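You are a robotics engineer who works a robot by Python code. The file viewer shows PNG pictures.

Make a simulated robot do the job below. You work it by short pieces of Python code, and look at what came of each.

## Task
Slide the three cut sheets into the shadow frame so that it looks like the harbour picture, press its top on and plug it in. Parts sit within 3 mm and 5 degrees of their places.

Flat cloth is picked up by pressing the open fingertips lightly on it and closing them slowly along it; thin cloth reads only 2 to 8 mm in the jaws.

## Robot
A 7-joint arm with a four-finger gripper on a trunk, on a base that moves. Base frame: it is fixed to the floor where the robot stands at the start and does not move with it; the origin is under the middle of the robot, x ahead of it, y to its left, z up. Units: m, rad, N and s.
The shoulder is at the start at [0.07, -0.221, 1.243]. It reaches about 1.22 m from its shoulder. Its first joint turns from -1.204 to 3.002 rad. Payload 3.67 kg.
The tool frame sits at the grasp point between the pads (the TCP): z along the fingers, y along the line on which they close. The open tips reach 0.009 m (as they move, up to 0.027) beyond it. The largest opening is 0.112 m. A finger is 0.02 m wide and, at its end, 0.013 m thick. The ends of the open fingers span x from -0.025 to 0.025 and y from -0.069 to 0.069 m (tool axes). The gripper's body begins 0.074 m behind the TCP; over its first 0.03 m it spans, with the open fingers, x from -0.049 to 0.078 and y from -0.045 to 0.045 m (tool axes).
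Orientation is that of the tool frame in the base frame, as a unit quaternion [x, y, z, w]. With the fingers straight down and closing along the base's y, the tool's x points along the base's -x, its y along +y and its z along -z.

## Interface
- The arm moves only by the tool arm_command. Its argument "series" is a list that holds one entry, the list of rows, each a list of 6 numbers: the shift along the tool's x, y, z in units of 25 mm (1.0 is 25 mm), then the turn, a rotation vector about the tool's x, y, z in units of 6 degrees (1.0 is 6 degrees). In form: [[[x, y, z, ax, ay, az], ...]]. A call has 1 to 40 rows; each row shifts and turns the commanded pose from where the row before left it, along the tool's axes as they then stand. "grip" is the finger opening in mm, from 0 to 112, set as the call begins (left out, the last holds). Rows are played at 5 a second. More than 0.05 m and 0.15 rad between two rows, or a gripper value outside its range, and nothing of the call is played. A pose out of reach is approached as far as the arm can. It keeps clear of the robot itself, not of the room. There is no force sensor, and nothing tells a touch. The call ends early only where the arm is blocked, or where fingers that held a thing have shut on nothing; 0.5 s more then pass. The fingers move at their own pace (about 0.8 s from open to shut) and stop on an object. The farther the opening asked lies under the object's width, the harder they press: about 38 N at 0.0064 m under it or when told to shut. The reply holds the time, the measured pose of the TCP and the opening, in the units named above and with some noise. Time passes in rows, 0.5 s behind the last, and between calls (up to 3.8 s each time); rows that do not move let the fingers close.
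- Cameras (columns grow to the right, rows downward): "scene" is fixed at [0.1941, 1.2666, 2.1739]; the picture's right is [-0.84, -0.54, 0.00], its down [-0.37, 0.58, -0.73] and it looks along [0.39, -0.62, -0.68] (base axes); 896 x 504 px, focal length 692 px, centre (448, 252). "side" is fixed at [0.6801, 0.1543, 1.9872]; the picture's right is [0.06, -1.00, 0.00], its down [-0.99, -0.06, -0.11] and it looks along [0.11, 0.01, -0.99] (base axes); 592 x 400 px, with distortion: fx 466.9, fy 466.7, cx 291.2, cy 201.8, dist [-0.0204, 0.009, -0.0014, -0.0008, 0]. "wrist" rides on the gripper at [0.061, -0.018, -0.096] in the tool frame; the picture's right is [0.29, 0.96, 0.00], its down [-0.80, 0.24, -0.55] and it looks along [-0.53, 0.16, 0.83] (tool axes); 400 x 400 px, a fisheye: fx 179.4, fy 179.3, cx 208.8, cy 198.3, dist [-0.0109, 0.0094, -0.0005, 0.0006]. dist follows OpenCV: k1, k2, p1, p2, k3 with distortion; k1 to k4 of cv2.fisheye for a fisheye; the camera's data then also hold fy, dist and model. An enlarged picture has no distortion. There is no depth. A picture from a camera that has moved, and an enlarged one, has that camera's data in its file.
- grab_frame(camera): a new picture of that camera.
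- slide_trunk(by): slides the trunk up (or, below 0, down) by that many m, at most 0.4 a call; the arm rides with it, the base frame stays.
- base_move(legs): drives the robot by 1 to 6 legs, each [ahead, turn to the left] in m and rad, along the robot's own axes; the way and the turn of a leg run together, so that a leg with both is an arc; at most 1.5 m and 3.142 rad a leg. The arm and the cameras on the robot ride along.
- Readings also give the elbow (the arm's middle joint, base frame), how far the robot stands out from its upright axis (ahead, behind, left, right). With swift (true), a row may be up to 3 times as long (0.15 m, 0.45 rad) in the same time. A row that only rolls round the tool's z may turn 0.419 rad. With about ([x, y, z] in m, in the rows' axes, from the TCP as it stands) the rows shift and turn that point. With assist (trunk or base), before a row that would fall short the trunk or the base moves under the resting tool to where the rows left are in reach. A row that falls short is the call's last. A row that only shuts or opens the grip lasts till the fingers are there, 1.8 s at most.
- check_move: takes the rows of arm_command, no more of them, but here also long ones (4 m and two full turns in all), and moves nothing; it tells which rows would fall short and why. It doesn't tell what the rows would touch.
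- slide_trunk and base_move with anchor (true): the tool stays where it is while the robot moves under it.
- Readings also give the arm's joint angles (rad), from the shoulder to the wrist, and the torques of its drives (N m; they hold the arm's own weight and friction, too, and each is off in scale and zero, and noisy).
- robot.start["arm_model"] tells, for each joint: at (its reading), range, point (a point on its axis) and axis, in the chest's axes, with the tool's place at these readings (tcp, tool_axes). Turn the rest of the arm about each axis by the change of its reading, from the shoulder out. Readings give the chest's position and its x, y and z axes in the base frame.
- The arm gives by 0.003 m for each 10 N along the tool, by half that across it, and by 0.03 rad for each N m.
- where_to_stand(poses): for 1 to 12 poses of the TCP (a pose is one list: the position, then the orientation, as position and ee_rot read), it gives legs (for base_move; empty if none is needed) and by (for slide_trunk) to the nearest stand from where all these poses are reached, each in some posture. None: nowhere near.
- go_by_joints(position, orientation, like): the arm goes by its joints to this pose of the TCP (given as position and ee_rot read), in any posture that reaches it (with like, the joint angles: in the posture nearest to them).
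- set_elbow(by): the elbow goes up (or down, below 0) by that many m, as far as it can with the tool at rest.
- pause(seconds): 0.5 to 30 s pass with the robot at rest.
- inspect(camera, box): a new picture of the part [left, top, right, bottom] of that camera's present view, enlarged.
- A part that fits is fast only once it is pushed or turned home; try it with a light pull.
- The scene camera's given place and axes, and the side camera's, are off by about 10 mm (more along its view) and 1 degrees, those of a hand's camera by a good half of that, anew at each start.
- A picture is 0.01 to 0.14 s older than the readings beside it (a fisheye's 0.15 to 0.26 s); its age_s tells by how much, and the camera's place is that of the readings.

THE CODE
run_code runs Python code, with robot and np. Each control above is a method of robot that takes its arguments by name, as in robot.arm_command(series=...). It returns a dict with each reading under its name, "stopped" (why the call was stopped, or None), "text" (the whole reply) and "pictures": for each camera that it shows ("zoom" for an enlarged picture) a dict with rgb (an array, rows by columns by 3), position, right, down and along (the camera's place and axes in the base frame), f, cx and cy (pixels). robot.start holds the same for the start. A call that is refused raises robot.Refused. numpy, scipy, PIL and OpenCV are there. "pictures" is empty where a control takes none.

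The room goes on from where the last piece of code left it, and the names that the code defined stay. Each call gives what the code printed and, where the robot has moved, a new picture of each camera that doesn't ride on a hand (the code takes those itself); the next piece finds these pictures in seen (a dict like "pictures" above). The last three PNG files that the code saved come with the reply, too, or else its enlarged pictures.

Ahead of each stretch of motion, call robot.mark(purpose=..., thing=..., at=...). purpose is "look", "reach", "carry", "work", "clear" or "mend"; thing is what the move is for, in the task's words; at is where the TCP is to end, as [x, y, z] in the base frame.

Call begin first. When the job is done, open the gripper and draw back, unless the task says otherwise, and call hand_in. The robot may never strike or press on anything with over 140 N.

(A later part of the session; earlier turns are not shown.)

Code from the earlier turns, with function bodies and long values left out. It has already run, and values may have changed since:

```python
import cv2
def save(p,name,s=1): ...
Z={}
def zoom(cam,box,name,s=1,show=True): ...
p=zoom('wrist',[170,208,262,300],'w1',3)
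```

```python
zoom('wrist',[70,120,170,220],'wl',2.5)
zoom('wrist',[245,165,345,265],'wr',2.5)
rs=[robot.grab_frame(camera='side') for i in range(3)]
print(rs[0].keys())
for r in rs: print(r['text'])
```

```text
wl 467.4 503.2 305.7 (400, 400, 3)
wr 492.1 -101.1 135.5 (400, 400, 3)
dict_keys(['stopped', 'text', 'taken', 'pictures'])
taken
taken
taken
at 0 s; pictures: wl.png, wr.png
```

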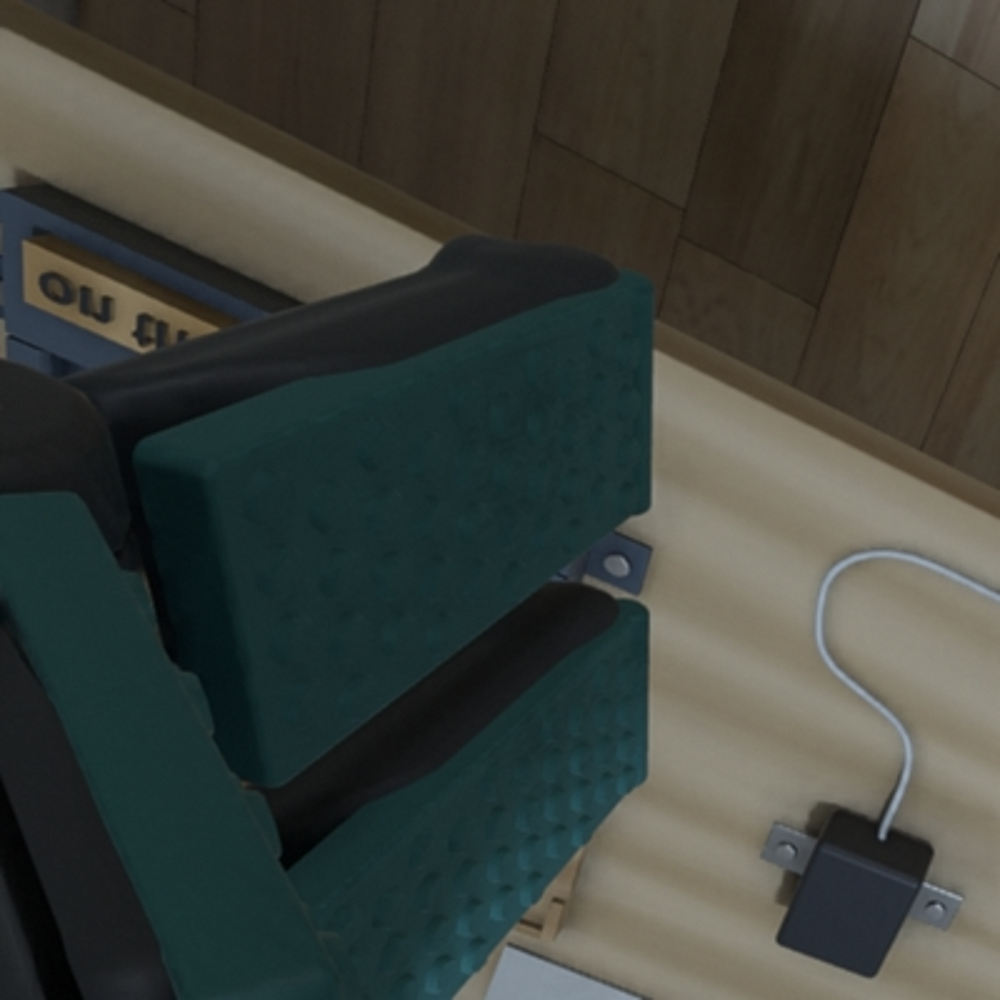

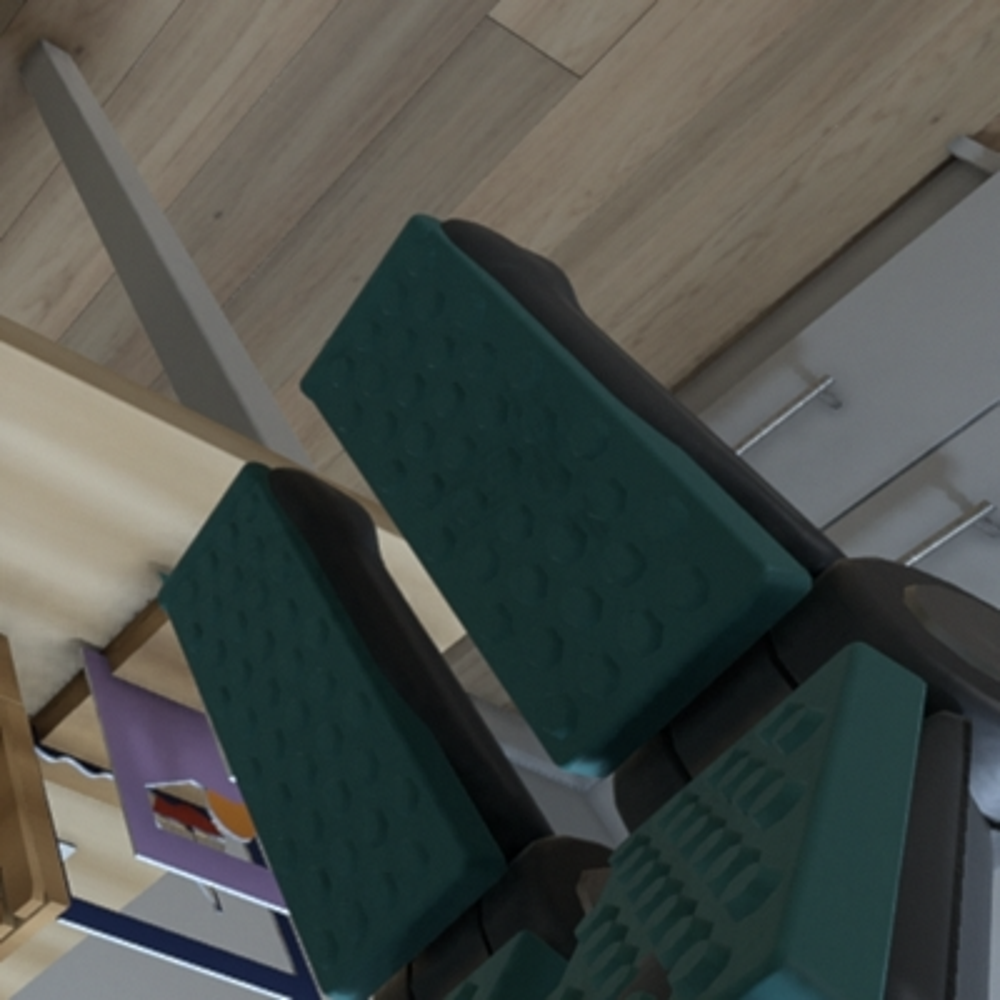

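```python
from scipy.spatial.transform import Rotation as Rot, Slerp
from scipy.optimize import least_squares
np.set_printoptions(precision=4,suppress=True,linewidth=160)
def camR(p):
    M=np.array([p['right'],p['down'],p['along']]).T
    u,s,vt=np.linalg.svd(M); return u@vt
S=robot.start
POSES={0:(np.array(S['position']),Rot.from_quat(S['ee_rot']).as_matrix())}
NOM={c:(np.array(S['pictures'][c]['position']),camR(S['pictures'][c])) for c in ['side','scene']}
pw=S['pictures']['wrist']
t0,R0=POSES[0]
NOM['wrist']=(R0.T@(pw['position']-t0),R0.T@camR(pw))
print(NOM['wrist'])
OBS=[] # cam,pose,name,xn,yn,sigma
def add(img,cam,s,pts,pose=0,sig=1.2):
    p=Z[img]
    global OBS
    OBS=[o for o in OBS if not(o[6]==img and o[2] in pts)]
    for n,v in pts.items():
        sg=v[2] if len(v)>2 else sig
        OBS.append((cam,pose,n,(v[0]/s-p['cx'])/p['f'],(v[1]/s-p['cy'])/p['f'],sg/s/p['f'],img))
add('fr_side','side',2,{'pBL':(226,80),'pFL':(220,104),'pBR':(919,264),'pFR':(913,289),'bFR':(900,767,2),'bFL':(190,577,3),'scrR':(990,608),'inBL':(326,221),'wRF':(860,683),'wLF':(54,468),'wLB':(176,67),'wRB':(973,279)})
add('fr_scene','scene',1.5,{'pBL':(361,303),'pFL':(372,312),'pBR':(713,62),'pFR':(723,70),'bFR':(930,466,2),'sock':(857,477),'wRF':(933,185),'wLF':(529,478),'wLB':(333,325),'wRB':(738,48,2),'scrA':(1041,219),'sFL':(543,682),'sFR':(930,388),'scrL':(432,702)})
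add('w1','wrist',3,{'pBL':(777,969),'pFL':(789,956),'pBR':(245,801),'pFR':(256,788),'bFR':(402,154,2),'bFL':(919,368,2),'sock':(515,264),'wRF':(370,571),'wLF':(1020,802,2),'wLB':(810,978,2),'wRB':(201,782,2),'scrR':(296,243,2),'sFL':(946,478,2),'sFR':(394,259,2),'uR':(1126,724)},sig=1.5)
add('rack_side','side',2,{'nL':(241,60),'nR':(839,220),'uL':(175,262),'uR':(776,424),'tL':(102,486),'tR':(707,650),'rkFR':(733,767,2),'rkFL':(285,646,2),'rkBR':(903,209,2)})
add('rack_scene','scene',1.5,{'nL':(364,298),'nR':(737,32),'uL':(473,395),'uR':(846,119),'tL':(595,505),'tR':(969,218),'rkFR':(997,476,2),'rkFL':(708,711,2),'rkBR':(682,210,2),'scrL':(796,210)})
add('top_side','side',2,{'lBL':(208,82),'lBR':(1072,268),'lFR':(996,714),'lFL':(122,523),'lFLb':(92,545,2),'knob':(637,372,2)})
add('top_scene','scene',1.5,{'lBL':(389,406),'lBR':(736,160),'lFR':(956,273),'lFL':(614,530),'lFLb':(611,578,2),'knob':(679,290,2)})
add('plug_side','side',2,{'scrA':(517,153),'scrB':(750,216),'scrC':(984,653),'scrR':(185,96),'cabA':(607,294,2),'plgE':(360,438,2),'trayFL':(1004,336,2)})
add('plug_scene','scene',1.5,{'scrA':(356,338),'scrC':(992,231),'sock':(134,650),'cabA':(521,324,2),'plgE':(538,538,2),'trayFL':(727,121,3)})
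add('w0','wrist',3,{'scrA':(349,386),'scrB':(219,335),'scrC':(67,85),'nL':(1116,822),'plgE':(458,283,2)},sig=1.5)
add('wl','wrist',2.5,{'scrA':(935,910),'scrB':(787,850),'scrC':(617,565)},sig=1.5)
# tool-fixed points, names begin with T
add('wl','wrist',2.5,{'T-1':(653,277),'T-2':(651,512),'T-3':(649,605),'T-4':(647,780)},sig=3)
add('wr','wrist',2.5,{'T+1':(416,212),'T+2':(299,386),'T+3':(248,461),'T+4':(158,595)},sig=3)
add('g_side','side',2,{'T+4':(261,139),'T-4':(902,174)},sig=2)
add('g_scene','scene',1.5,{'T-2':(575,426),'T-1':(633,448)},sig=2)
TP={}
for sgn,c in ((1,'+'),(-1,'-')):
    for i,x in enumerate([.025,.005,-.005,-.025]): TP['T%s%d'%(c,i+1)]=(np.array([x,sgn*.056,.009]),np.array([.0004,.0003,.0004]))
SAMEZ=[['pBL','pFL','pBR','pFR'],['wRF','wLF','wLB','wRB'],['scrA','scrB','scrC','scrR','scrL'],['bFR','bFL','lFLb'],['lBL','lBR','lFR','lFL'],['nL','nR','uL','uR','tL','tR'],['sFL','sFR'],['rkFR','rkFL','rkBR']]
VERT=[['bFR','sFR','wRF'],['bFL','sFL','wLF']]
CAL={c:NOM[c] for c in NOM}; PE={}; PT={}
def campose(cam,pose=None,cal=None,poses=None):
    t,R=(cal or CAL)[cam]
    if cam!='wrist': return t,R
    if isinstance(pose,tuple): tp,Rp=pose
    else: tp,Rp=(poses or {**POSES,**PE})[pose]
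    return tp+Rp@t,Rp@R
def tri(rays):
    A=np.zeros((3,3));b=np.zeros(3)
    for o,d in rays:
        d=d/np.linalg.norm(d);M=np.eye(3)-np.outer(d,d);A+=M;b+=M@o
    return np.linalg.lstsq(A,b,rcond=None)[0]
def BA(verbose=True,psig=(0.0005,0.002)):
    global CAL,PE,PT,SD
    names=sorted({o[2] for o in OBS})
    names=[n for n in names if n in TP or len({(o[0],o[1] if (o[0]=='wrist')!=(n[0]=='T') else 0) for o in OBS if o[2]==n})>1]
    obs=[o for o in OBS if o[2] in names]
    pids=sorted({o[1] for o in obs})
    X0=[]
    for n in names:
        if n in TP: X0.append(TP[n][0]);continue
        rays=[]
        for o in obs:
            if o[2]==n:
                t,R=campose(o[0],o[1]);d=R@np.array([o[3],o[4],1])
                if n[0]=='T':
                    tp,Rp=POSES[o[1]];t=Rp.T@(t-tp);d=Rp.T@d
                rays.append((t,d))
        X0.append(tri(rays))
    cams=['side','scene','wrist'];nb=18+6*len(pids)
    x0=np.r_[np.zeros(nb),np.ravel(X0)]
    idx={n:i for i,n in enumerate(names)}
    groups={}
    for k,o in enumerate(obs): groups.setdefault((o[0],o[1]),[]).append(k)
    oi=np.array([idx[o[2]] for o in obs]);isT=np.array([o[2][0]=='T' for o in obs]);uv=np.array([o[3:5] for o in obs]);sg=np.array([o[5] for o in obs])
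    def unpack(x):
        cal={c:(NOM[c][0]+NOM[c][1]@x[6*i:6*i+3],NOM[c][1]@cv2.Rodrigues(x[6*i+3:6*i+6])[0]) for i,c in enumerate(cams)}
        poses={p:(POSES[p][0]+x[18+6*i:21+6*i],cv2.Rodrigues(x[21+6*i:24+6*i])[0]@POSES[p][1]) for i,p in enumerate(pids)}
        return cal,poses,x[nb:].reshape(-1,3)
    pri=np.r_[[.008,.008,.015,.012,.012,.012]*2,[.004,.004,.008,.008,.008,.008],([psig[0]]*3+[psig[1]]*3)*len(pids)]
    def res(x):
        cal,poses,X=unpack(x);r=np.zeros((len(obs),2))
        for (c,p),ks in groups.items():
            P=X[oi[ks]].copy();m=isT[ks];tp,Rp=poses[p];P[m]=P[m]@Rp.T+tp
            t,R=campose(c,p,cal,poses);q=(P-t)@R
            r[ks]=(q[:,:2]/q[:,2:]-uv[ks])/sg[ks,None]
        e=[r.ravel(),x[:nb]/pri]
        for n in TP:
            if n in idx: e.append((X[idx[n]]-TP[n][0])/TP[n][1])
        for g in SAMEZ:
            z=np.array([X[idx[n],2] for n in g if n in idx]);e.append((z-z.mean())/0.0001)
        for g in VERT:
            z=np.array([X[idx[n],:2] for n in g if n in idx]);e.append(((z-z.mean(0))/0.0001).ravel())
        return np.concatenate(e)
    s=least_squares(res,x0,x_scale=0.001,loss='soft_l1',f_scale=2.5)
    CAL,PE,X=unpack(s.x);PT={n:X[i] for n,i in idx.items()}
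    sd=np.sqrt(np.diag(np.linalg.inv(s.jac.T@s.jac)));SD={n:sd[nb+3*i:nb+3*i+3] for n,i in idx.items()}
    r=s.fun[:2*len(obs)].reshape(-1,2)
    print('rms',np.sqrt((r**2).mean()),'n',len(obs))
    for i,c in enumerate(cams): print(c,s.x[6*i:6*i+6],sd[6*i:6*i+6])
    for i,p in enumerate(pids): print('pose',p,s.x[18+6*i:24+6*i])
    for o,e in zip(obs,r):
        if np.abs(e).max()>2.5: print('  outlier',o[6],o[2],e)
    if verbose:
        for n in names: print(n,PT[n],SD[n]*1000)
BA()
```

```text
(array([ 0.0603, -0.0202, -0.0964]), array([[ 0.2873, -0.7971, -0.5311],
       [ 0.9578,  0.2384,  0.1604],
       [-0.0012, -0.5548,  0.832 ]]))
rms 0.5393684372314186 n 102
side [ 0.0022 -0.0003  0.002   0.0031  0.0039  0.003 ] [0.0017 0.002  0.0033 0.0021 0.0018 0.003 ]
scene [ 0.0033 -0.0027  0.0008 -0.0183  0.0022  0.0019] [0.004  0.0024 0.0065 0.0016 0.0024 0.0024]
wrist [ 0.0034 -0.0002  0.0089  0.0043 -0.003  -0.002 ] [0.0004 0.0004 0.0003 0.0027 0.0027 0.0023]
pose 0 [ 0.      0.     -0.     -0.0009  0.0003  0.    ]
T+1 [0.0249 0.056  0.009 ] [0.2784 0.26   0.3494]
T+2 [0.005 0.056 0.009] [0.2958 0.2575 0.3432]
T+3 [-0.005  0.056  0.009] [0.3061 0.2571 0.341 ]
T+4 [-0.025   0.0561  0.0091] [0.297  0.25   0.3311]
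T-1 [ 0.025  -0.0561  0.0089] [0.2697 0.2364 0.3621]
T-2 [ 0.0049 -0.056   0.0089] [0.2894 0.2334 0.3528]
T-3 [-0.0048 -0.0561  0.0091] [0.3115 0.2353 0.3559]
T-4 [-0.025  -0.0559  0.009 ] [0.2968 0.2317 0.3333]
bFL [0.8654 0.4097 0.8007] [1.8691 1.6677 2.2519]
bFR [0.8267 0.2293 0.8007] [1.5943 1.2025 2.2512]
cabA [0.813 0.077 0.81 ] [1.7179 1.3997 2.454 ]
knob [ 0.995  -0.2833  0.8424] [2.8726 2.8522 2.9339]
lBL [ 1.0609 -0.1969  0.8209] [3.001  2.5716 2.6744]
lBR [ 1.029  -0.3864  0.8209] [3.1569 3.2571 2.6773]
lFL [ 0.9612 -0.18    0.8209] [2.5445 2.3159 2.6716]
lFLb [ 0.9608 -0.1791  0.8007] [2.5153 2.2625 2.2547]
lFR [ 0.9293 -0.3697  0.8209] [2.7361 3.0276 2.6748]
nL [0.9471 0.5881 0.9207] [2.4194 2.4068 1.6921]
nR [0.9134 0.4326 0.9207] [2.0818 1.8405 1.6901]
pBL [0.9548 0.3782 0.9475] [2.1656 1.7688 1.6289]
pBR [0.921  0.2215 0.9475] [1.9401 1.4132 1.6262]
pFL [0.9492 0.3793 0.9474] [2.1423 1.7589 1.6285]
pFR [0.9153 0.2227 0.9474] [1.9163 1.401  1.6258]
plgE [0.7656 0.1493 0.8076] [1.5066 1.1804 2.3107]
rkBR [0.94   0.4421 0.8171] [2.3314 1.9987 2.2051]
rkFL [0.8085 0.6026 0.8171] [2.1057 2.2965 2.2046]
rkFR [0.7815 0.4765 0.8171] [1.8086 1.8144 2.2043]
sFL [0.8654 0.4098 0.8437] [1.8679 1.6662 1.9833]
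sFR [0.8267 0.2294 0.8438] [1.5915 1.2012 1.9826]
scrA [0.8551 0.1057 0.8051] [1.806  1.3346 2.1981]
scrB [0.8391 0.0343 0.8051] [1.8207 1.4074 2.1999]
scrC [ 0.7112 -0.0415  0.8051] [1.4142 1.3835 2.1974]
scrR [0.8671 0.2081 0.8051] [1.8683 1.344  2.1999]
sock [0.8336 0.2664 0.8281] [1.6983 1.324  2.0366]
tL [0.8353 0.6124 0.9207] [2.0891 2.3127 1.69  ]
tR [0.8018 0.4568 0.9207] [1.7116 1.7019 1.6882]
trayFL [ 0.8072 -0.0449  0.8008] [1.8357 1.6999 2.8513]
uL [0.8936 0.5997 0.9207] [2.2516 2.358  1.6908]
uR [0.8602 0.4441 0.9207] [1.8945 1.7515 1.6869]
wLB [0.9576 0.3898 0.946 ] [2.1946 1.8072 1.5682]
wLF [0.8654 0.4098 0.946 ] [1.8606 1.661  1.5637]
wRB [0.9186 0.2095 0.946 ] [1.9309 1.4006 1.5665]
wRF [0.8267 0.2293 0.9459] [1.5816 1.1922 1.5602]
at 0 s; pictures: none, as the robot has not moved
```

```python
IMG={} # name -> (cam,pose)
def ray(img,cam,s,u,v,pose=0):
    p=Z[img];t,R=campose(cam,pose)
    return t,R@np.array([(u/s-p['cx'])/p['f'],(v/s-p['cy'])/p['f'],1])
def hit(r,p0,n):
    t,d=r;n=np.array(n,float);return t+d*((np.array(p0)-t)@n)/(d@n)
def proj(img,cam,s,P,pose=0):
    p=Z[img];t,R=campose(cam,pose);q=(np.atleast_2d(P)-t)@R
    return (q[:,:2]/q[:,2:]*p['f']+[p['cx'],p['cy']])*s
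def frameaxes():
    global FO,FR_,yawF
    w=(PT['wLF']-PT['wRF'])+(PT['wLB']-PT['wRB'])+(PT['pFL']-PT['pFR'])+(PT['pBL']-PT['pBR']);w[2]=0;w/=np.linalg.norm(w)
    d=np.array([w[1],-w[0],0]);FR_=np.array([d,w,[0,0,1]]).T
    FO=(PT['wLF']+PT['wRF'])/2;FO[2]=0;yawF=np.arctan2(d[1],d[0]);print('yaw',np.degrees(yawF),FO)
frameaxes()
toF=lambda P:(np.array(P)-FO)@FR_
frF=lambda p:np.array(p)@FR_.T+FO
for n in PT:
    if n[0]!='T': print(n,toF(PT[n])*1000)
zf=PT['sFL'][2]
for n,(u,v) in {'inBL':(326,221),'s3b':(298,306),'s3f':(294,319),'s2b':(271,396),'s2f':(267,408),'s1b':(245,484),'s1f':(241,496),'fr':(223,562)}.items():
    print(n,toF(hit(ray('fr_side','side',2,u,v),[0,0,zf],[0,0,1]))*1000)
for n,(u,v) in {'inBR':(719,284),'s3':(766,315),'s2':(812,348),'s1':(858,381),'fr':(897,411)}.items():
    print(n,toF(hit(ray('fr_scene','scene',1.5,u,v),[0,0,zf],[0,0,1]))*1000)
print('teal BR',toF(tri([ray('rack_scene','scene',1.5,988,435),ray('rack_side','side',2,812,715)]))*1000)
print('teal BL',toF(hit(ray('rack_scene','scene',1.5,634,719),PT['tL'],FR_[:,1]))*1000)
print('purple BL',toF(hit(ray('rack_scene','scene',1.5,516,612),PT['uL'],FR_[:,1]))*1000)
print('navy BL',toF(hit(ray('rack_scene','scene',1.5,403,507),PT['nL'],FR_[:,1]))*1000)
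zoom('scene',[400,240,490,290],'frR_scene',1.5)
zoom('side',[170,122,230,182],'frL_side',2)
zoom('side',[235,142,295,202],'frR_side',2)
```

```text
yaw -12.171685322251413 [0.846  0.3196 0.    ]
bFL [ -0.1113  92.2379 800.7042]
bFR [  0.1345 -92.2895 800.7335]
cabA [  18.8206 -244.0281  809.9827]
knob [ 272.7176 -557.868   842.3886]
lBL [ 318.9511 -459.4967  820.9233]
lBR [ 327.7061 -651.4809  820.9323]
lFL [ 217.9395 -464.0179  820.9304]
lFLb [ 217.3486 -463.2798  800.7148]
lFR [ 226.6933 -656.2472  820.9303]
nL [ 42.1317 283.8125 920.7232]
nR [ 42.0264 124.7562 920.7232]
pBL [ 93.959   80.2857 947.482 ]
pBR [ 93.9263 -80.0428 947.4591]
pFL [ 88.226   80.1424 947.4379]
pFR [ 88.1608 -80.0217 947.4352]
plgE [ -42.7519 -183.345   807.5886]
rkBR [ 66.0301 139.5686 817.0816]
rkFL [-96.4103 268.789  817.0743]
rkFR [-96.1712 139.7912 817.0775]
sFL [ -0.1082  92.2661 843.7432]
sFR [  0.1351 -92.2448 843.7587]
scrA [  53.9228 -207.1672  805.0757]
scrB [  53.4044 -280.3262  805.0513]
scrC [ -55.7138 -381.3708  805.0805]
scrR [  44.1381 -104.4998  805.0533]
sock [ -0.9619 -54.5403 828.1409]
tL [-72.1975 283.9976 920.7476]
tR [-72.2129 124.7961 920.7293]
trayFL [  38.906  -364.4437  800.7663]
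uL [-12.5213 283.8803 920.7477]
uR [-12.4505 124.7612 920.7375]
wLB [ 94.2767  92.2398 946.0008]
wLF [ -0.1155  92.2741 945.986 ]
wRB [ 94.1436 -92.3064 945.9758]
wRF [  0.1155 -92.2741 945.9441]
inBL [ 88.3481  74.51   843.7432]
s3b [ 66.2434  75.1326 843.7432]
s3f [ 62.889   75.1612 843.7432]
s2b [ 43.1088  75.168  843.7432]
s2f [ 40.0064  75.2666 843.7432]
s1b [ 20.6132  75.1089 843.7432]
s1f [ 17.5243  75.2072 843.7432]
fr [  0.8218  74.8124 843.7432]
inBR [ 88.8159 -75.2044 843.7432]
s3 [ 66.0479 -76.3541 843.7432]
s2 [ 43.1199 -76.5646 843.7432]
s1 [ 20.4781 -76.7724 843.7432]
fr [  0.8386 -76.2696 843.7432]
teal BR [-76.3561 125.6373 807.3812]
teal BL [-76.3541 283.9976 807.093 ]
purple BL [-15.916  283.8803 805.2846]
navy BL [ 43.8499 283.8125 805.397 ]
frR_scene 6892.9 477.9 122.6 (504, 896, 3)
frL_side 3099.6 901.5 530.0 (399, 592, 3)
frR_side 3099.6 469.7 397.2 (399, 592, 3)
at 0 s; pictures: frR_scene.png, frL_side.png, frR_side.png
```

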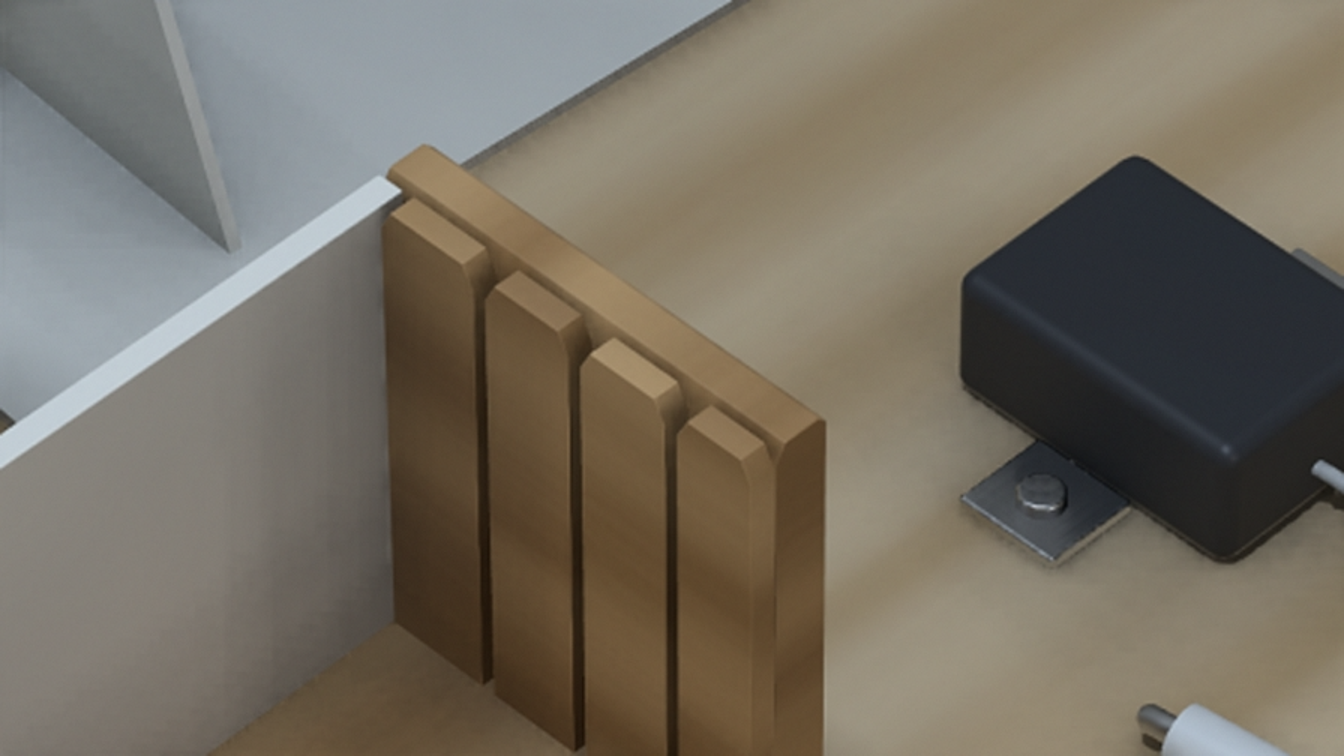

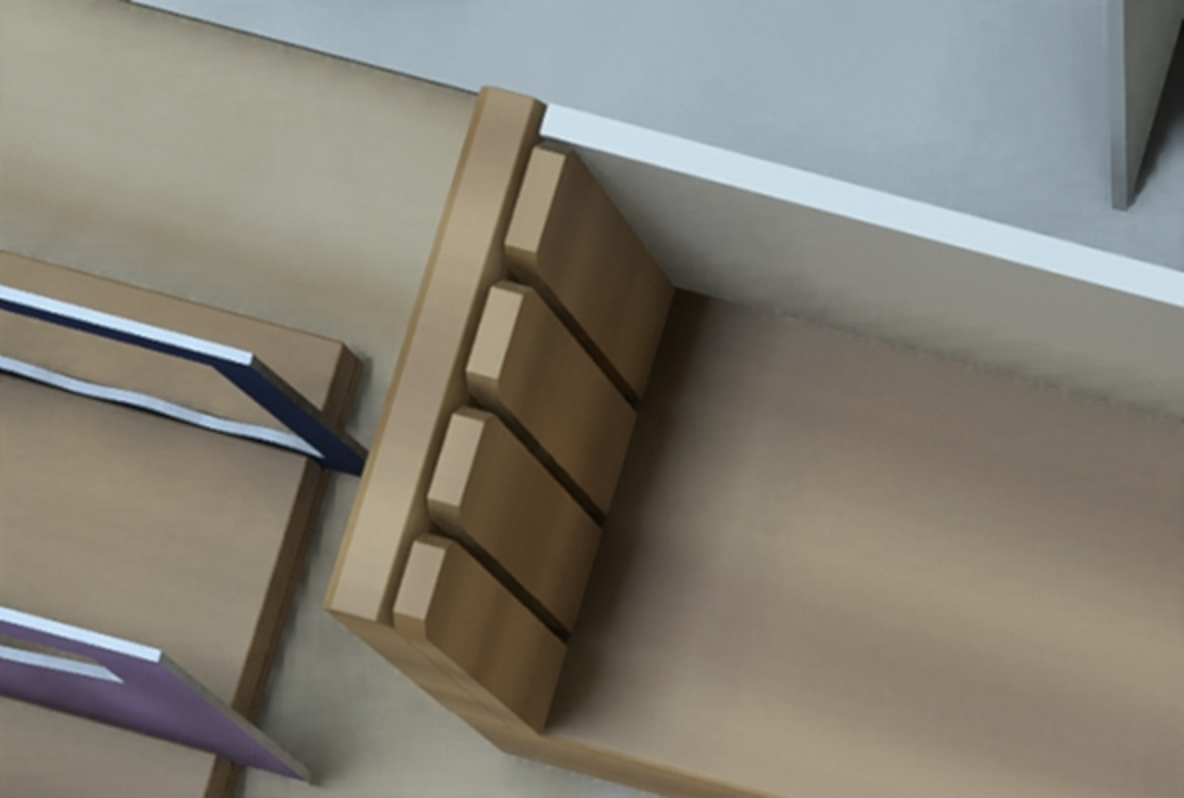

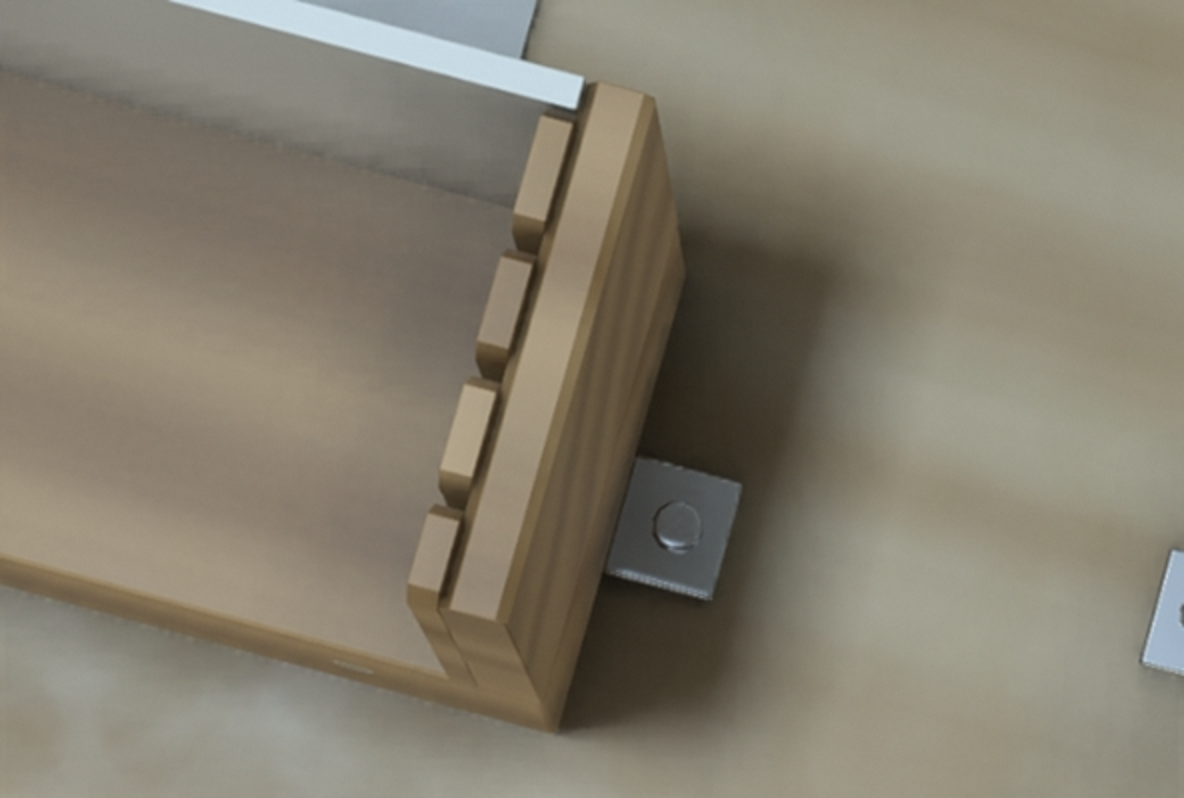

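```python
zt=PT['pBL'][2]
for n,(u,v) in {'r4f':(521,249),'r3b':(510,285),'r3f':(484,376),'r2b':(472,412),'r2f':(446,503),'r1b':(434,539),'r1f':(411,615)}.items():
    print('L',n,toF(hit(ray('frL_side','side',2,u,v),[0,0,zt],[0,0,1]))*1000)
for n,(u,v) in {'r4f':(530,216),'r3b':(519,256),'r3f':(493,345),'r2b':(482,385),'r2f':(456,474),'r1b':(445,514),'r1f':(424,589)}.items():
    print('R',n,toF(hit(ray('frR_side','side',2,u,v),[0,0,zt],[0,0,1]))*1000)
print('edge',toF(hit(ray('plug_side','side',2,200,748),[0,0,.8007],[0,0,1])))
print('cardTL',toF(tri([ray('a','side',1,173,63),ray('b','scene',1,256,170)])))
print('cardTR',toF(tri([ray('a','side',1,457,138),ray('b','scene',1,477,27)])))
print('card2TR',toF(hit(ray('top_scene','scene',1.5,464,254),[0,0,0.93],[0,0,1])))
def RF(x,y):
    x=np.array(x,float);y=np.array(y,float);return FR_@np.array([x,y,np.cross(x,y)]).T
Rs=RF([0,-1,0],[-1,0,0])
th=np.radians(62);Rp=RF([np.cos(th),0,np.sin(th)],[0,-1,0])
q=lambda R:list(Rot.from_matrix(R).as_quat())
poses=[list(frF(p))+q(R) for p,R in [([.043,.204,.93],Rs),([.043,.204,1.11],Rs),([-.073,.204,.93],Rs),([.064,0,1.11],Rs),([.02,0,.97],Rs),([.273,-.558,.85],Rs),([.273,-.558,1.05],Rs),([-.04,-.183,.835],Rp),([-.03,-.055,.86],Rp)]]
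print(robot.where_to_stand(poses=[[float(a) for a in p] for p in poses])['text'])
```

```text
L r4f [ 68.2093  77.4587 947.482 ]
L r3b [ 61.6863  77.4829 947.482 ]
L r3f [ 45.3184  77.2469 947.482 ]
L r2b [ 38.7823  77.4355 947.482 ]
L r2f [ 22.4936  77.2001 947.482 ]
L r1b [ 15.989   77.3883 947.482 ]
L r1f [  2.3901  77.4027 947.482 ]
R r4f [ 68.3258 -77.3809 947.482 ]
R r3b [ 61.1611 -77.4367 947.482 ]
R r3f [ 45.191  -77.3107 947.482 ]
R r2b [ 38.0616 -77.3664 947.482 ]
R r2f [ 22.1696 -77.2408 947.482 ]
R r1b [ 15.075  -77.2965 947.482 ]
R r1f [  1.7851 -77.3394 947.482 ]
edge [-0.145  -0.1614  0.8007]
cardTL [0.1645 0.228  0.9948]
cardTR [ 0.1655 -0.0491  0.9927]
card2TR [ 0.2633 -0.4343  0.93  ]
legs: [[0.0, 0.588], [0.2704, 0.0], [0.0, -0.326]]
by: 0.0
at 0 s; pictures: scene, side
```

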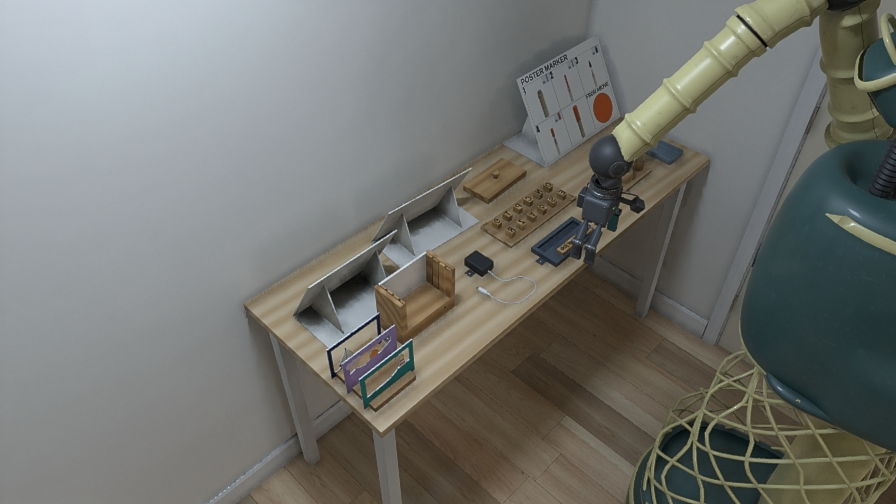

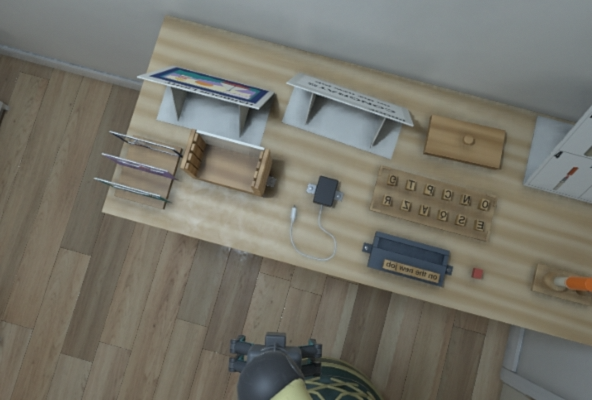

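```python
AM=S['arm_model'];AT=np.array(AM['at']);RG=np.array(AM['range'])
def fk(qq,full=False):
    R=np.eye(3);t=np.zeros(3);ax=[];pt=[]
    for i in range(7):
        a=np.array(AM['axis'][i]);a=a/np.linalg.norm(a);p=np.array(AM['point'][i])
        ax.append(R@a);pt.append(R@p+t)
        Ri=cv2.Rodrigues(a*(qq[i]-AT[i]))[0]
        t=t+R@(p-Ri@p);R=R@Ri
    P=R@np.array(AM['tcp'])+t;RR=R@np.array(AM['tool_axes']).T
    if full: return P,RR,np.array(ax),np.array(pt)
    return P,RR
def ik(qq,P,R):
    qq=qq.copy()
    for it in range(30):
        p,r,ax,pt=fk(qq,True)
        e=np.r_[P-p,Rot.from_matrix(R@r.T).as_rotvec()]
        J=np.vstack([np.cross(ax,p-pt).T,ax.T]);Ji=J.T@np.linalg.inv(J@J.T+1e-5*np.eye(6))
        u=(qq-RG.mean(1))/(np.diff(RG)[:,0]/2)
        qq+=Ji@e+(np.eye(7)-Ji@J)@(-0.03*u**5)*(it<15)
    return qq,np.linalg.norm(e),pt[3]
plan=[([-.013,.204,1.0],Rs),([-.013,.204,.93],Rs),([.043,.204,.93],Rs),([.043,.204,1.11],Rs),([.064,0,1.11],Rs),([.02,0,.97],Rs),([.02,0,1.05],Rs),([.273,-.558,1.05],Rs),([.273,-.558,.85],Rs),([.273,-.558,1.05],Rs),([.047,0,1.05],Rs),([-.04,-.183,.95],Rp),([-.06,-.183,.835],Rp),([-.03,-.055,.86],Rp)]
for L,T in [(.22,.5),(.2,.7),(.18,.55)]:
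    b=np.array([L*np.sin(T)/T,L*(1-np.cos(T))/T,1.2434]);Rb=Rot.from_euler('z',T).as_matrix()
    print(L,T,toF(b))
    qq=AT.copy();P0,R0_=fk(qq)
    for p,R in plan:
        P1=Rb.T@(frF(p)-b);R1=Rb.T@R;sl=Slerp([0,1],Rot.from_matrix([R0_,R1]))
        for s in np.linspace(0,1,12): qq,e,el=ik(qq,P0+(P1-P0)*s,sl(s).as_matrix())
        P0,R0_=P1,R1;print('  ',p,qq.round(2),round(e,4),(Rb@el+b).round(2))
```

```text
0.22 0.5 [-0.5648 -0.3936  1.2434]
   [-0.013, 0.204, 1.0] [ 2.04  0.08  0.8   1.43 -0.91 -1.02  0.11] 0.0 [0.8  0.11 1.45]
   [-0.013, 0.204, 0.93] [ 1.91  0.1   0.85  1.42 -1.05 -1.    0.17] 0.0 [0.83 0.11 1.4 ]
   [0.043, 0.204, 0.93] [ 1.86  0.15  0.89  1.33 -1.08 -1.06  0.09] 0.0 [0.84 0.09 1.37]
   [0.043, 0.204, 1.11] [ 2.04  0.19  0.98  1.33 -0.97 -1.26  0.04] 0.0 [0.82 0.06 1.46]
   [0.064, 0, 1.11] [ 2.22  0.54  0.87  1.8  -1.07 -1.17  0.11] 0.0 [ 0.83 -0.14  1.5 ]
   [0.02, 0, 0.97] [ 2.07  0.48  0.81  1.89 -1.25 -0.98  0.28] 0.0 [ 0.86 -0.09  1.45]
   [0.02, 0, 1.05] [ 2.15  0.52  0.88  1.89 -1.17 -1.09  0.24] 0.0 [ 0.84 -0.12  1.48]
   [0.273, -0.558, 1.05] [ 2.36  1.71  0.92  1.9  -1.62 -1.73 -0.64] 0.0 [ 0.61 -0.57  1.2 ]
   [0.273, -0.558, 0.85] [ 1.88  1.63  0.93  1.84 -1.68 -1.26 -0.62] 0.0 [ 0.63 -0.56  1.22]
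   [0.273, -0.558, 1.05] [ 1.93  1.68  1.3   1.9  -1.58 -1.66 -0.64] 0.0 [ 0.61 -0.57  1.23]
   [0.047, 0, 1.05] [ 1.91  0.65  1.19  1.85 -1.35 -1.34  0.26] 0.0 [ 0.88 -0.16  1.38]
   [-0.04, -0.183, 0.95] [ 2.13 -0.01  0.46  2.46 -2.12 -1.55  0.03] 0.0 [0.77 0.13 1.49]
   [-0.06, -0.183, 0.835] [ 1.88 -0.14  0.37  2.33 -2.16 -1.58  0.18] 0.0 [0.78 0.21 1.37]
   [-0.03, -0.055, 0.86] [ 1.95 -0.12  0.49  2.11 -2.07 -1.5  -0.1 ] 0.0 [0.77 0.2  1.41]
0.2 0.7 [-0.5939 -0.3863  1.2434]
   [-0.013, 0.204, 1.0] [ 2.13  0.3   0.62  1.56 -0.88 -0.94  0.1 ] 0.0 [0.8  0.13 1.49]
   [-0.013, 0.204, 0.93] [ 2.03  0.31  0.64  1.54 -0.98 -0.89  0.15] 0.0 [0.82 0.14 1.44]
   [0.043, 0.204, 0.93] [ 1.98  0.36  0.67  1.45 -1.   -0.95  0.06] 0.0 [0.84 0.12 1.41]
   [0.043, 0.204, 1.11] [ 2.17  0.41  0.76  1.46 -0.91 -1.18  0.02] 0.0 [0.82 0.07 1.5 ]
   [0.064, 0, 1.11] [ 2.38  0.77  0.66  1.89 -1.1  -1.17  0.1 ] 0.0 [ 0.83 -0.14  1.5 ]
   [0.02, 0, 0.97] [ 2.17  0.75  0.67  1.97 -1.31 -1.    0.29] 0.0 [ 0.86 -0.1   1.44]
   [0.02, 0, 1.05] [ 2.24  0.8   0.75  1.98 -1.24 -1.15  0.25] 0.0 [ 0.85 -0.13  1.46]
   [0.273, -0.558, 1.05] [ 2.04  1.95  1.33  1.86 -1.68 -1.81 -0.74] 0.0 [ 0.59 -0.53  1.16]
   [0.273, -0.558, 0.85] [ 1.57  1.88  1.23  1.81 -1.65 -1.24 -0.72] 0.0 [ 0.61 -0.52  1.23]
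   [0.273, -0.558, 1.05] [ 1.49  1.94  1.68  1.86 -1.54 -1.59 -0.73] 0.0 [ 0.59 -0.54  1.26]
   [0.047, 0, 1.05] [ 1.72  0.99  1.44  1.93 -1.5  -1.53  0.28] 0.0 [ 0.89 -0.17  1.29]
   [-0.04, -0.183, 0.95] [ 2.11  0.29  0.33  2.54 -2.23 -1.66  0.04] 0.0 [0.81 0.13 1.47]
   [-0.06, -0.183, 0.835] [ 1.89 -0.04  0.18  2.4  -2.19 -1.5   0.34] 0.0 [0.75 0.29 1.37]
   [-0.03, -0.055, 0.86] [ 2.   -0.03  0.28  2.2  -2.07 -1.39  0.05] 0.0 [0.74 0.28 1.43]
0.18 0.55 [-0.6026 -0.4075  1.2434]
   [-0.013, 0.204, 1.0] [ 2.03  0.13  0.76  1.37 -0.88 -1.03  0.04] 0.0 [0.78 0.11 1.45]
   [-0.013, 0.204, 0.93] [ 1.91  0.14  0.79  1.36 -0.99 -1.    0.09] 0.0 [0.8  0.11 1.39]
   [0.043, 0.204, 0.93] [ 1.86  0.19  0.83  1.25 -1.02 -1.06  0.  ] 0.0 [0.81 0.1  1.37]
   [0.043, 0.204, 1.11] [ 2.05  0.22  0.91  1.26 -0.93 -1.26 -0.04] 0.0 [0.79 0.07 1.46]
   [0.064, 0, 1.11] [ 2.24  0.57  0.8   1.74 -1.04 -1.17  0.03] 0.0 [ 0.8  -0.13  1.5 ]
   [0.02, 0, 0.97] [ 2.09  0.52  0.75  1.83 -1.2  -0.98  0.2 ] 0.0 [ 0.82 -0.09  1.45]
   [0.02, 0, 1.05] [ 2.17  0.56  0.82  1.83 -1.14 -1.09  0.16] 0.0 [ 0.81 -0.12  1.48]
   [0.273, -0.558, 1.05] [ 2.38  1.71  0.91  1.82 -1.64 -1.73 -0.68] 0.0 [ 0.6  -0.55  1.2 ]
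   [0.273, -0.558, 0.85] [ 1.88  1.63  0.94  1.76 -1.65 -1.26 -0.67] 0.0 [ 0.62 -0.55  1.22]
   [0.273, -0.558, 1.05] [ 1.92  1.68  1.31  1.82 -1.59 -1.67 -0.67] 0.0 [ 0.6  -0.56  1.23]
   [0.047, 0, 1.05] [ 1.9   0.7   1.18  1.78 -1.36 -1.35  0.2 ] 0.0 [ 0.85 -0.16  1.37]
   [-0.04, -0.183, 0.95] [ 2.14  0.09  0.4   2.43 -2.17 -1.53 -0.03] 0.0 [0.75 0.11 1.49]
   [-0.06, -0.183, 0.835] [ 1.91 -0.08  0.3   2.3  -2.19 -1.51  0.16] 0.0 [0.74 0.2  1.38]
   [-0.03, -0.055, 0.86] [ 1.97 -0.08  0.42  2.08 -2.09 -1.42 -0.12] 0.0 [0.73 0.2  1.42]
at 0 s; pictures: none, as the robot has not moved
```

```python
robot.mark(purpose='reach',thing='purple sheet',at=[float(a) for a in frF([-.0125,.2043,.933])])
r=robot.base_move(legs=[[0.18,0.5]])
print(r['text'])
def pose_of(r): return np.array(r['position'],float),Rot.from_quat(r['ee_rot']).as_matrix()
POSES[1]=pose_of(r);LAST=r
w=robot.grab_frame(camera='wrist')['pictures']['wrist'];save(w,'w.png',2)
t1,R1=POSES[1];print(R1.T@(w['position']-t1),R1.T@camR(w))
```

```text
time_s: 3.0
position: [0.5469, 0.4281, 1.1492]
ee_rot: [-0.239, 0.971, 0.0, 0.0]
finger_gap: 0.112
joint angles: [2.775, -0.211, 0.721, 2.002, -0.134, -0.731, 0.841]
joint torques: [23.73, 19.12, 0.89, -13.2, 0.23, -0.12, -0.3]
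elbow: [0.4575, 0.0917, 1.7037]
trunk travel left (down, up): [-0.691, 0.149]
robot x, y, heading: [0.1735, 0.0389, 0.484]
stands out: [0.581, 0.28, 0.3, 0.302]
chest position: [0.1722, 0.0416, 1.2438]
chest axes: [[0.8855, 0.4647, 0.0001], [-0.4647, 0.8855, 0.0004], [0.0001, -0.0004, 1.0]]
[ 0.062  -0.0203 -0.0963] [[ 0.2895 -0.7974 -0.5295]
 [ 0.9572  0.2404  0.1613]
 [-0.0013 -0.5535  0.8328]]
at 3 s; pictures: scene, side, w.png
```

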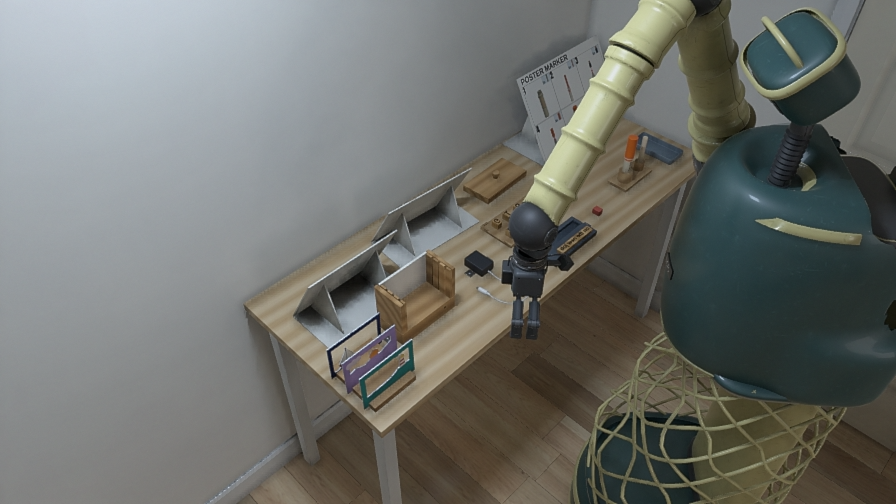

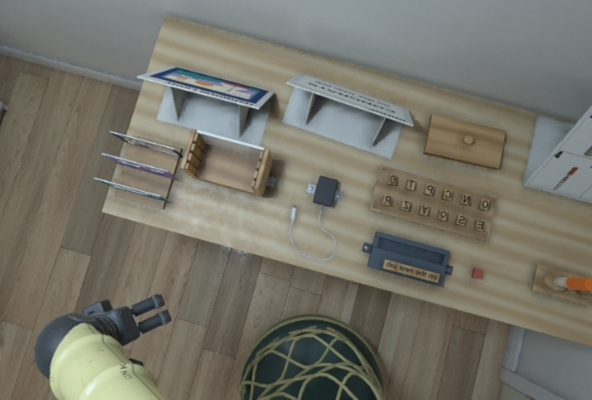

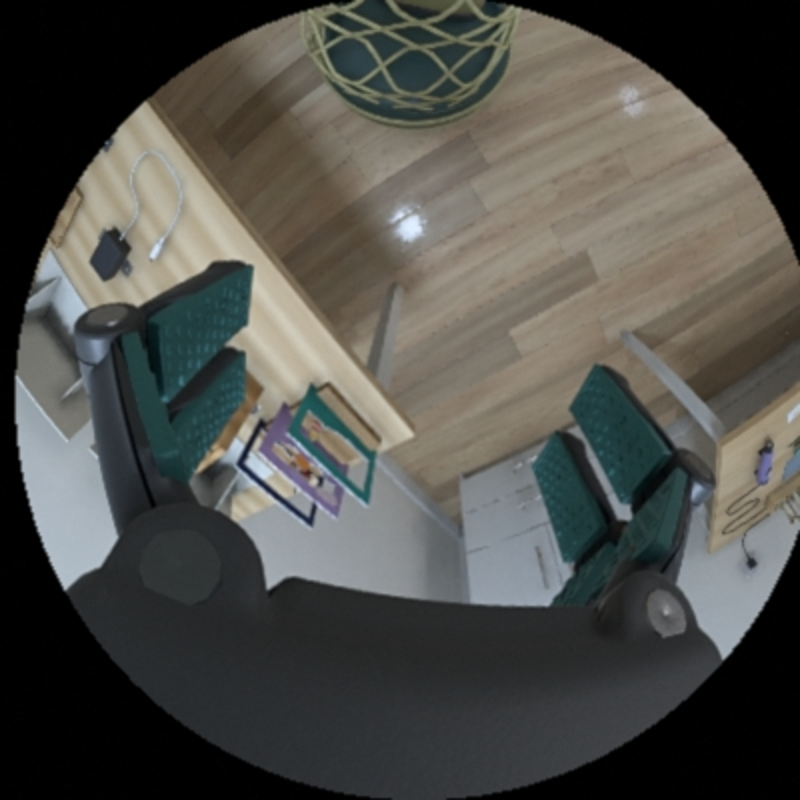

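```python
WP={0:(S['pictures']['wrist']['position'],camR(S['pictures']['wrist'])),1:(w['position'],camR(w))}
for i in range(3):
    w2=robot.grab_frame(camera='wrist')['pictures']['wrist'];print(w2['position'],w2['along'])
zoom('wrist',[112,180,202,270],'w1a',3)
zoom('scene',[450,255,600,345],'g1_scene',1.5)
zoom('side',[80,280,180,347],'g1_side',2)
```

```text
[0.5014 0.3813 1.2455] [ 0.3942  0.3886 -0.8328]
[0.5014 0.3813 1.2455] [ 0.3942  0.3886 -0.8328]
[0.5014 0.3813 1.2455] [ 0.3942  0.3886 -0.8328]
w1a 663.2 425.1 80.1 (400, 400, 3)
g1_scene 3877.2 16.8 -16.8 (504, 896, 3)
g1_side 2740.7 1245.8 -460.1 (399, 592, 3)
at 3 s; pictures: w1a.png, g1_scene.png, g1_side.png
```

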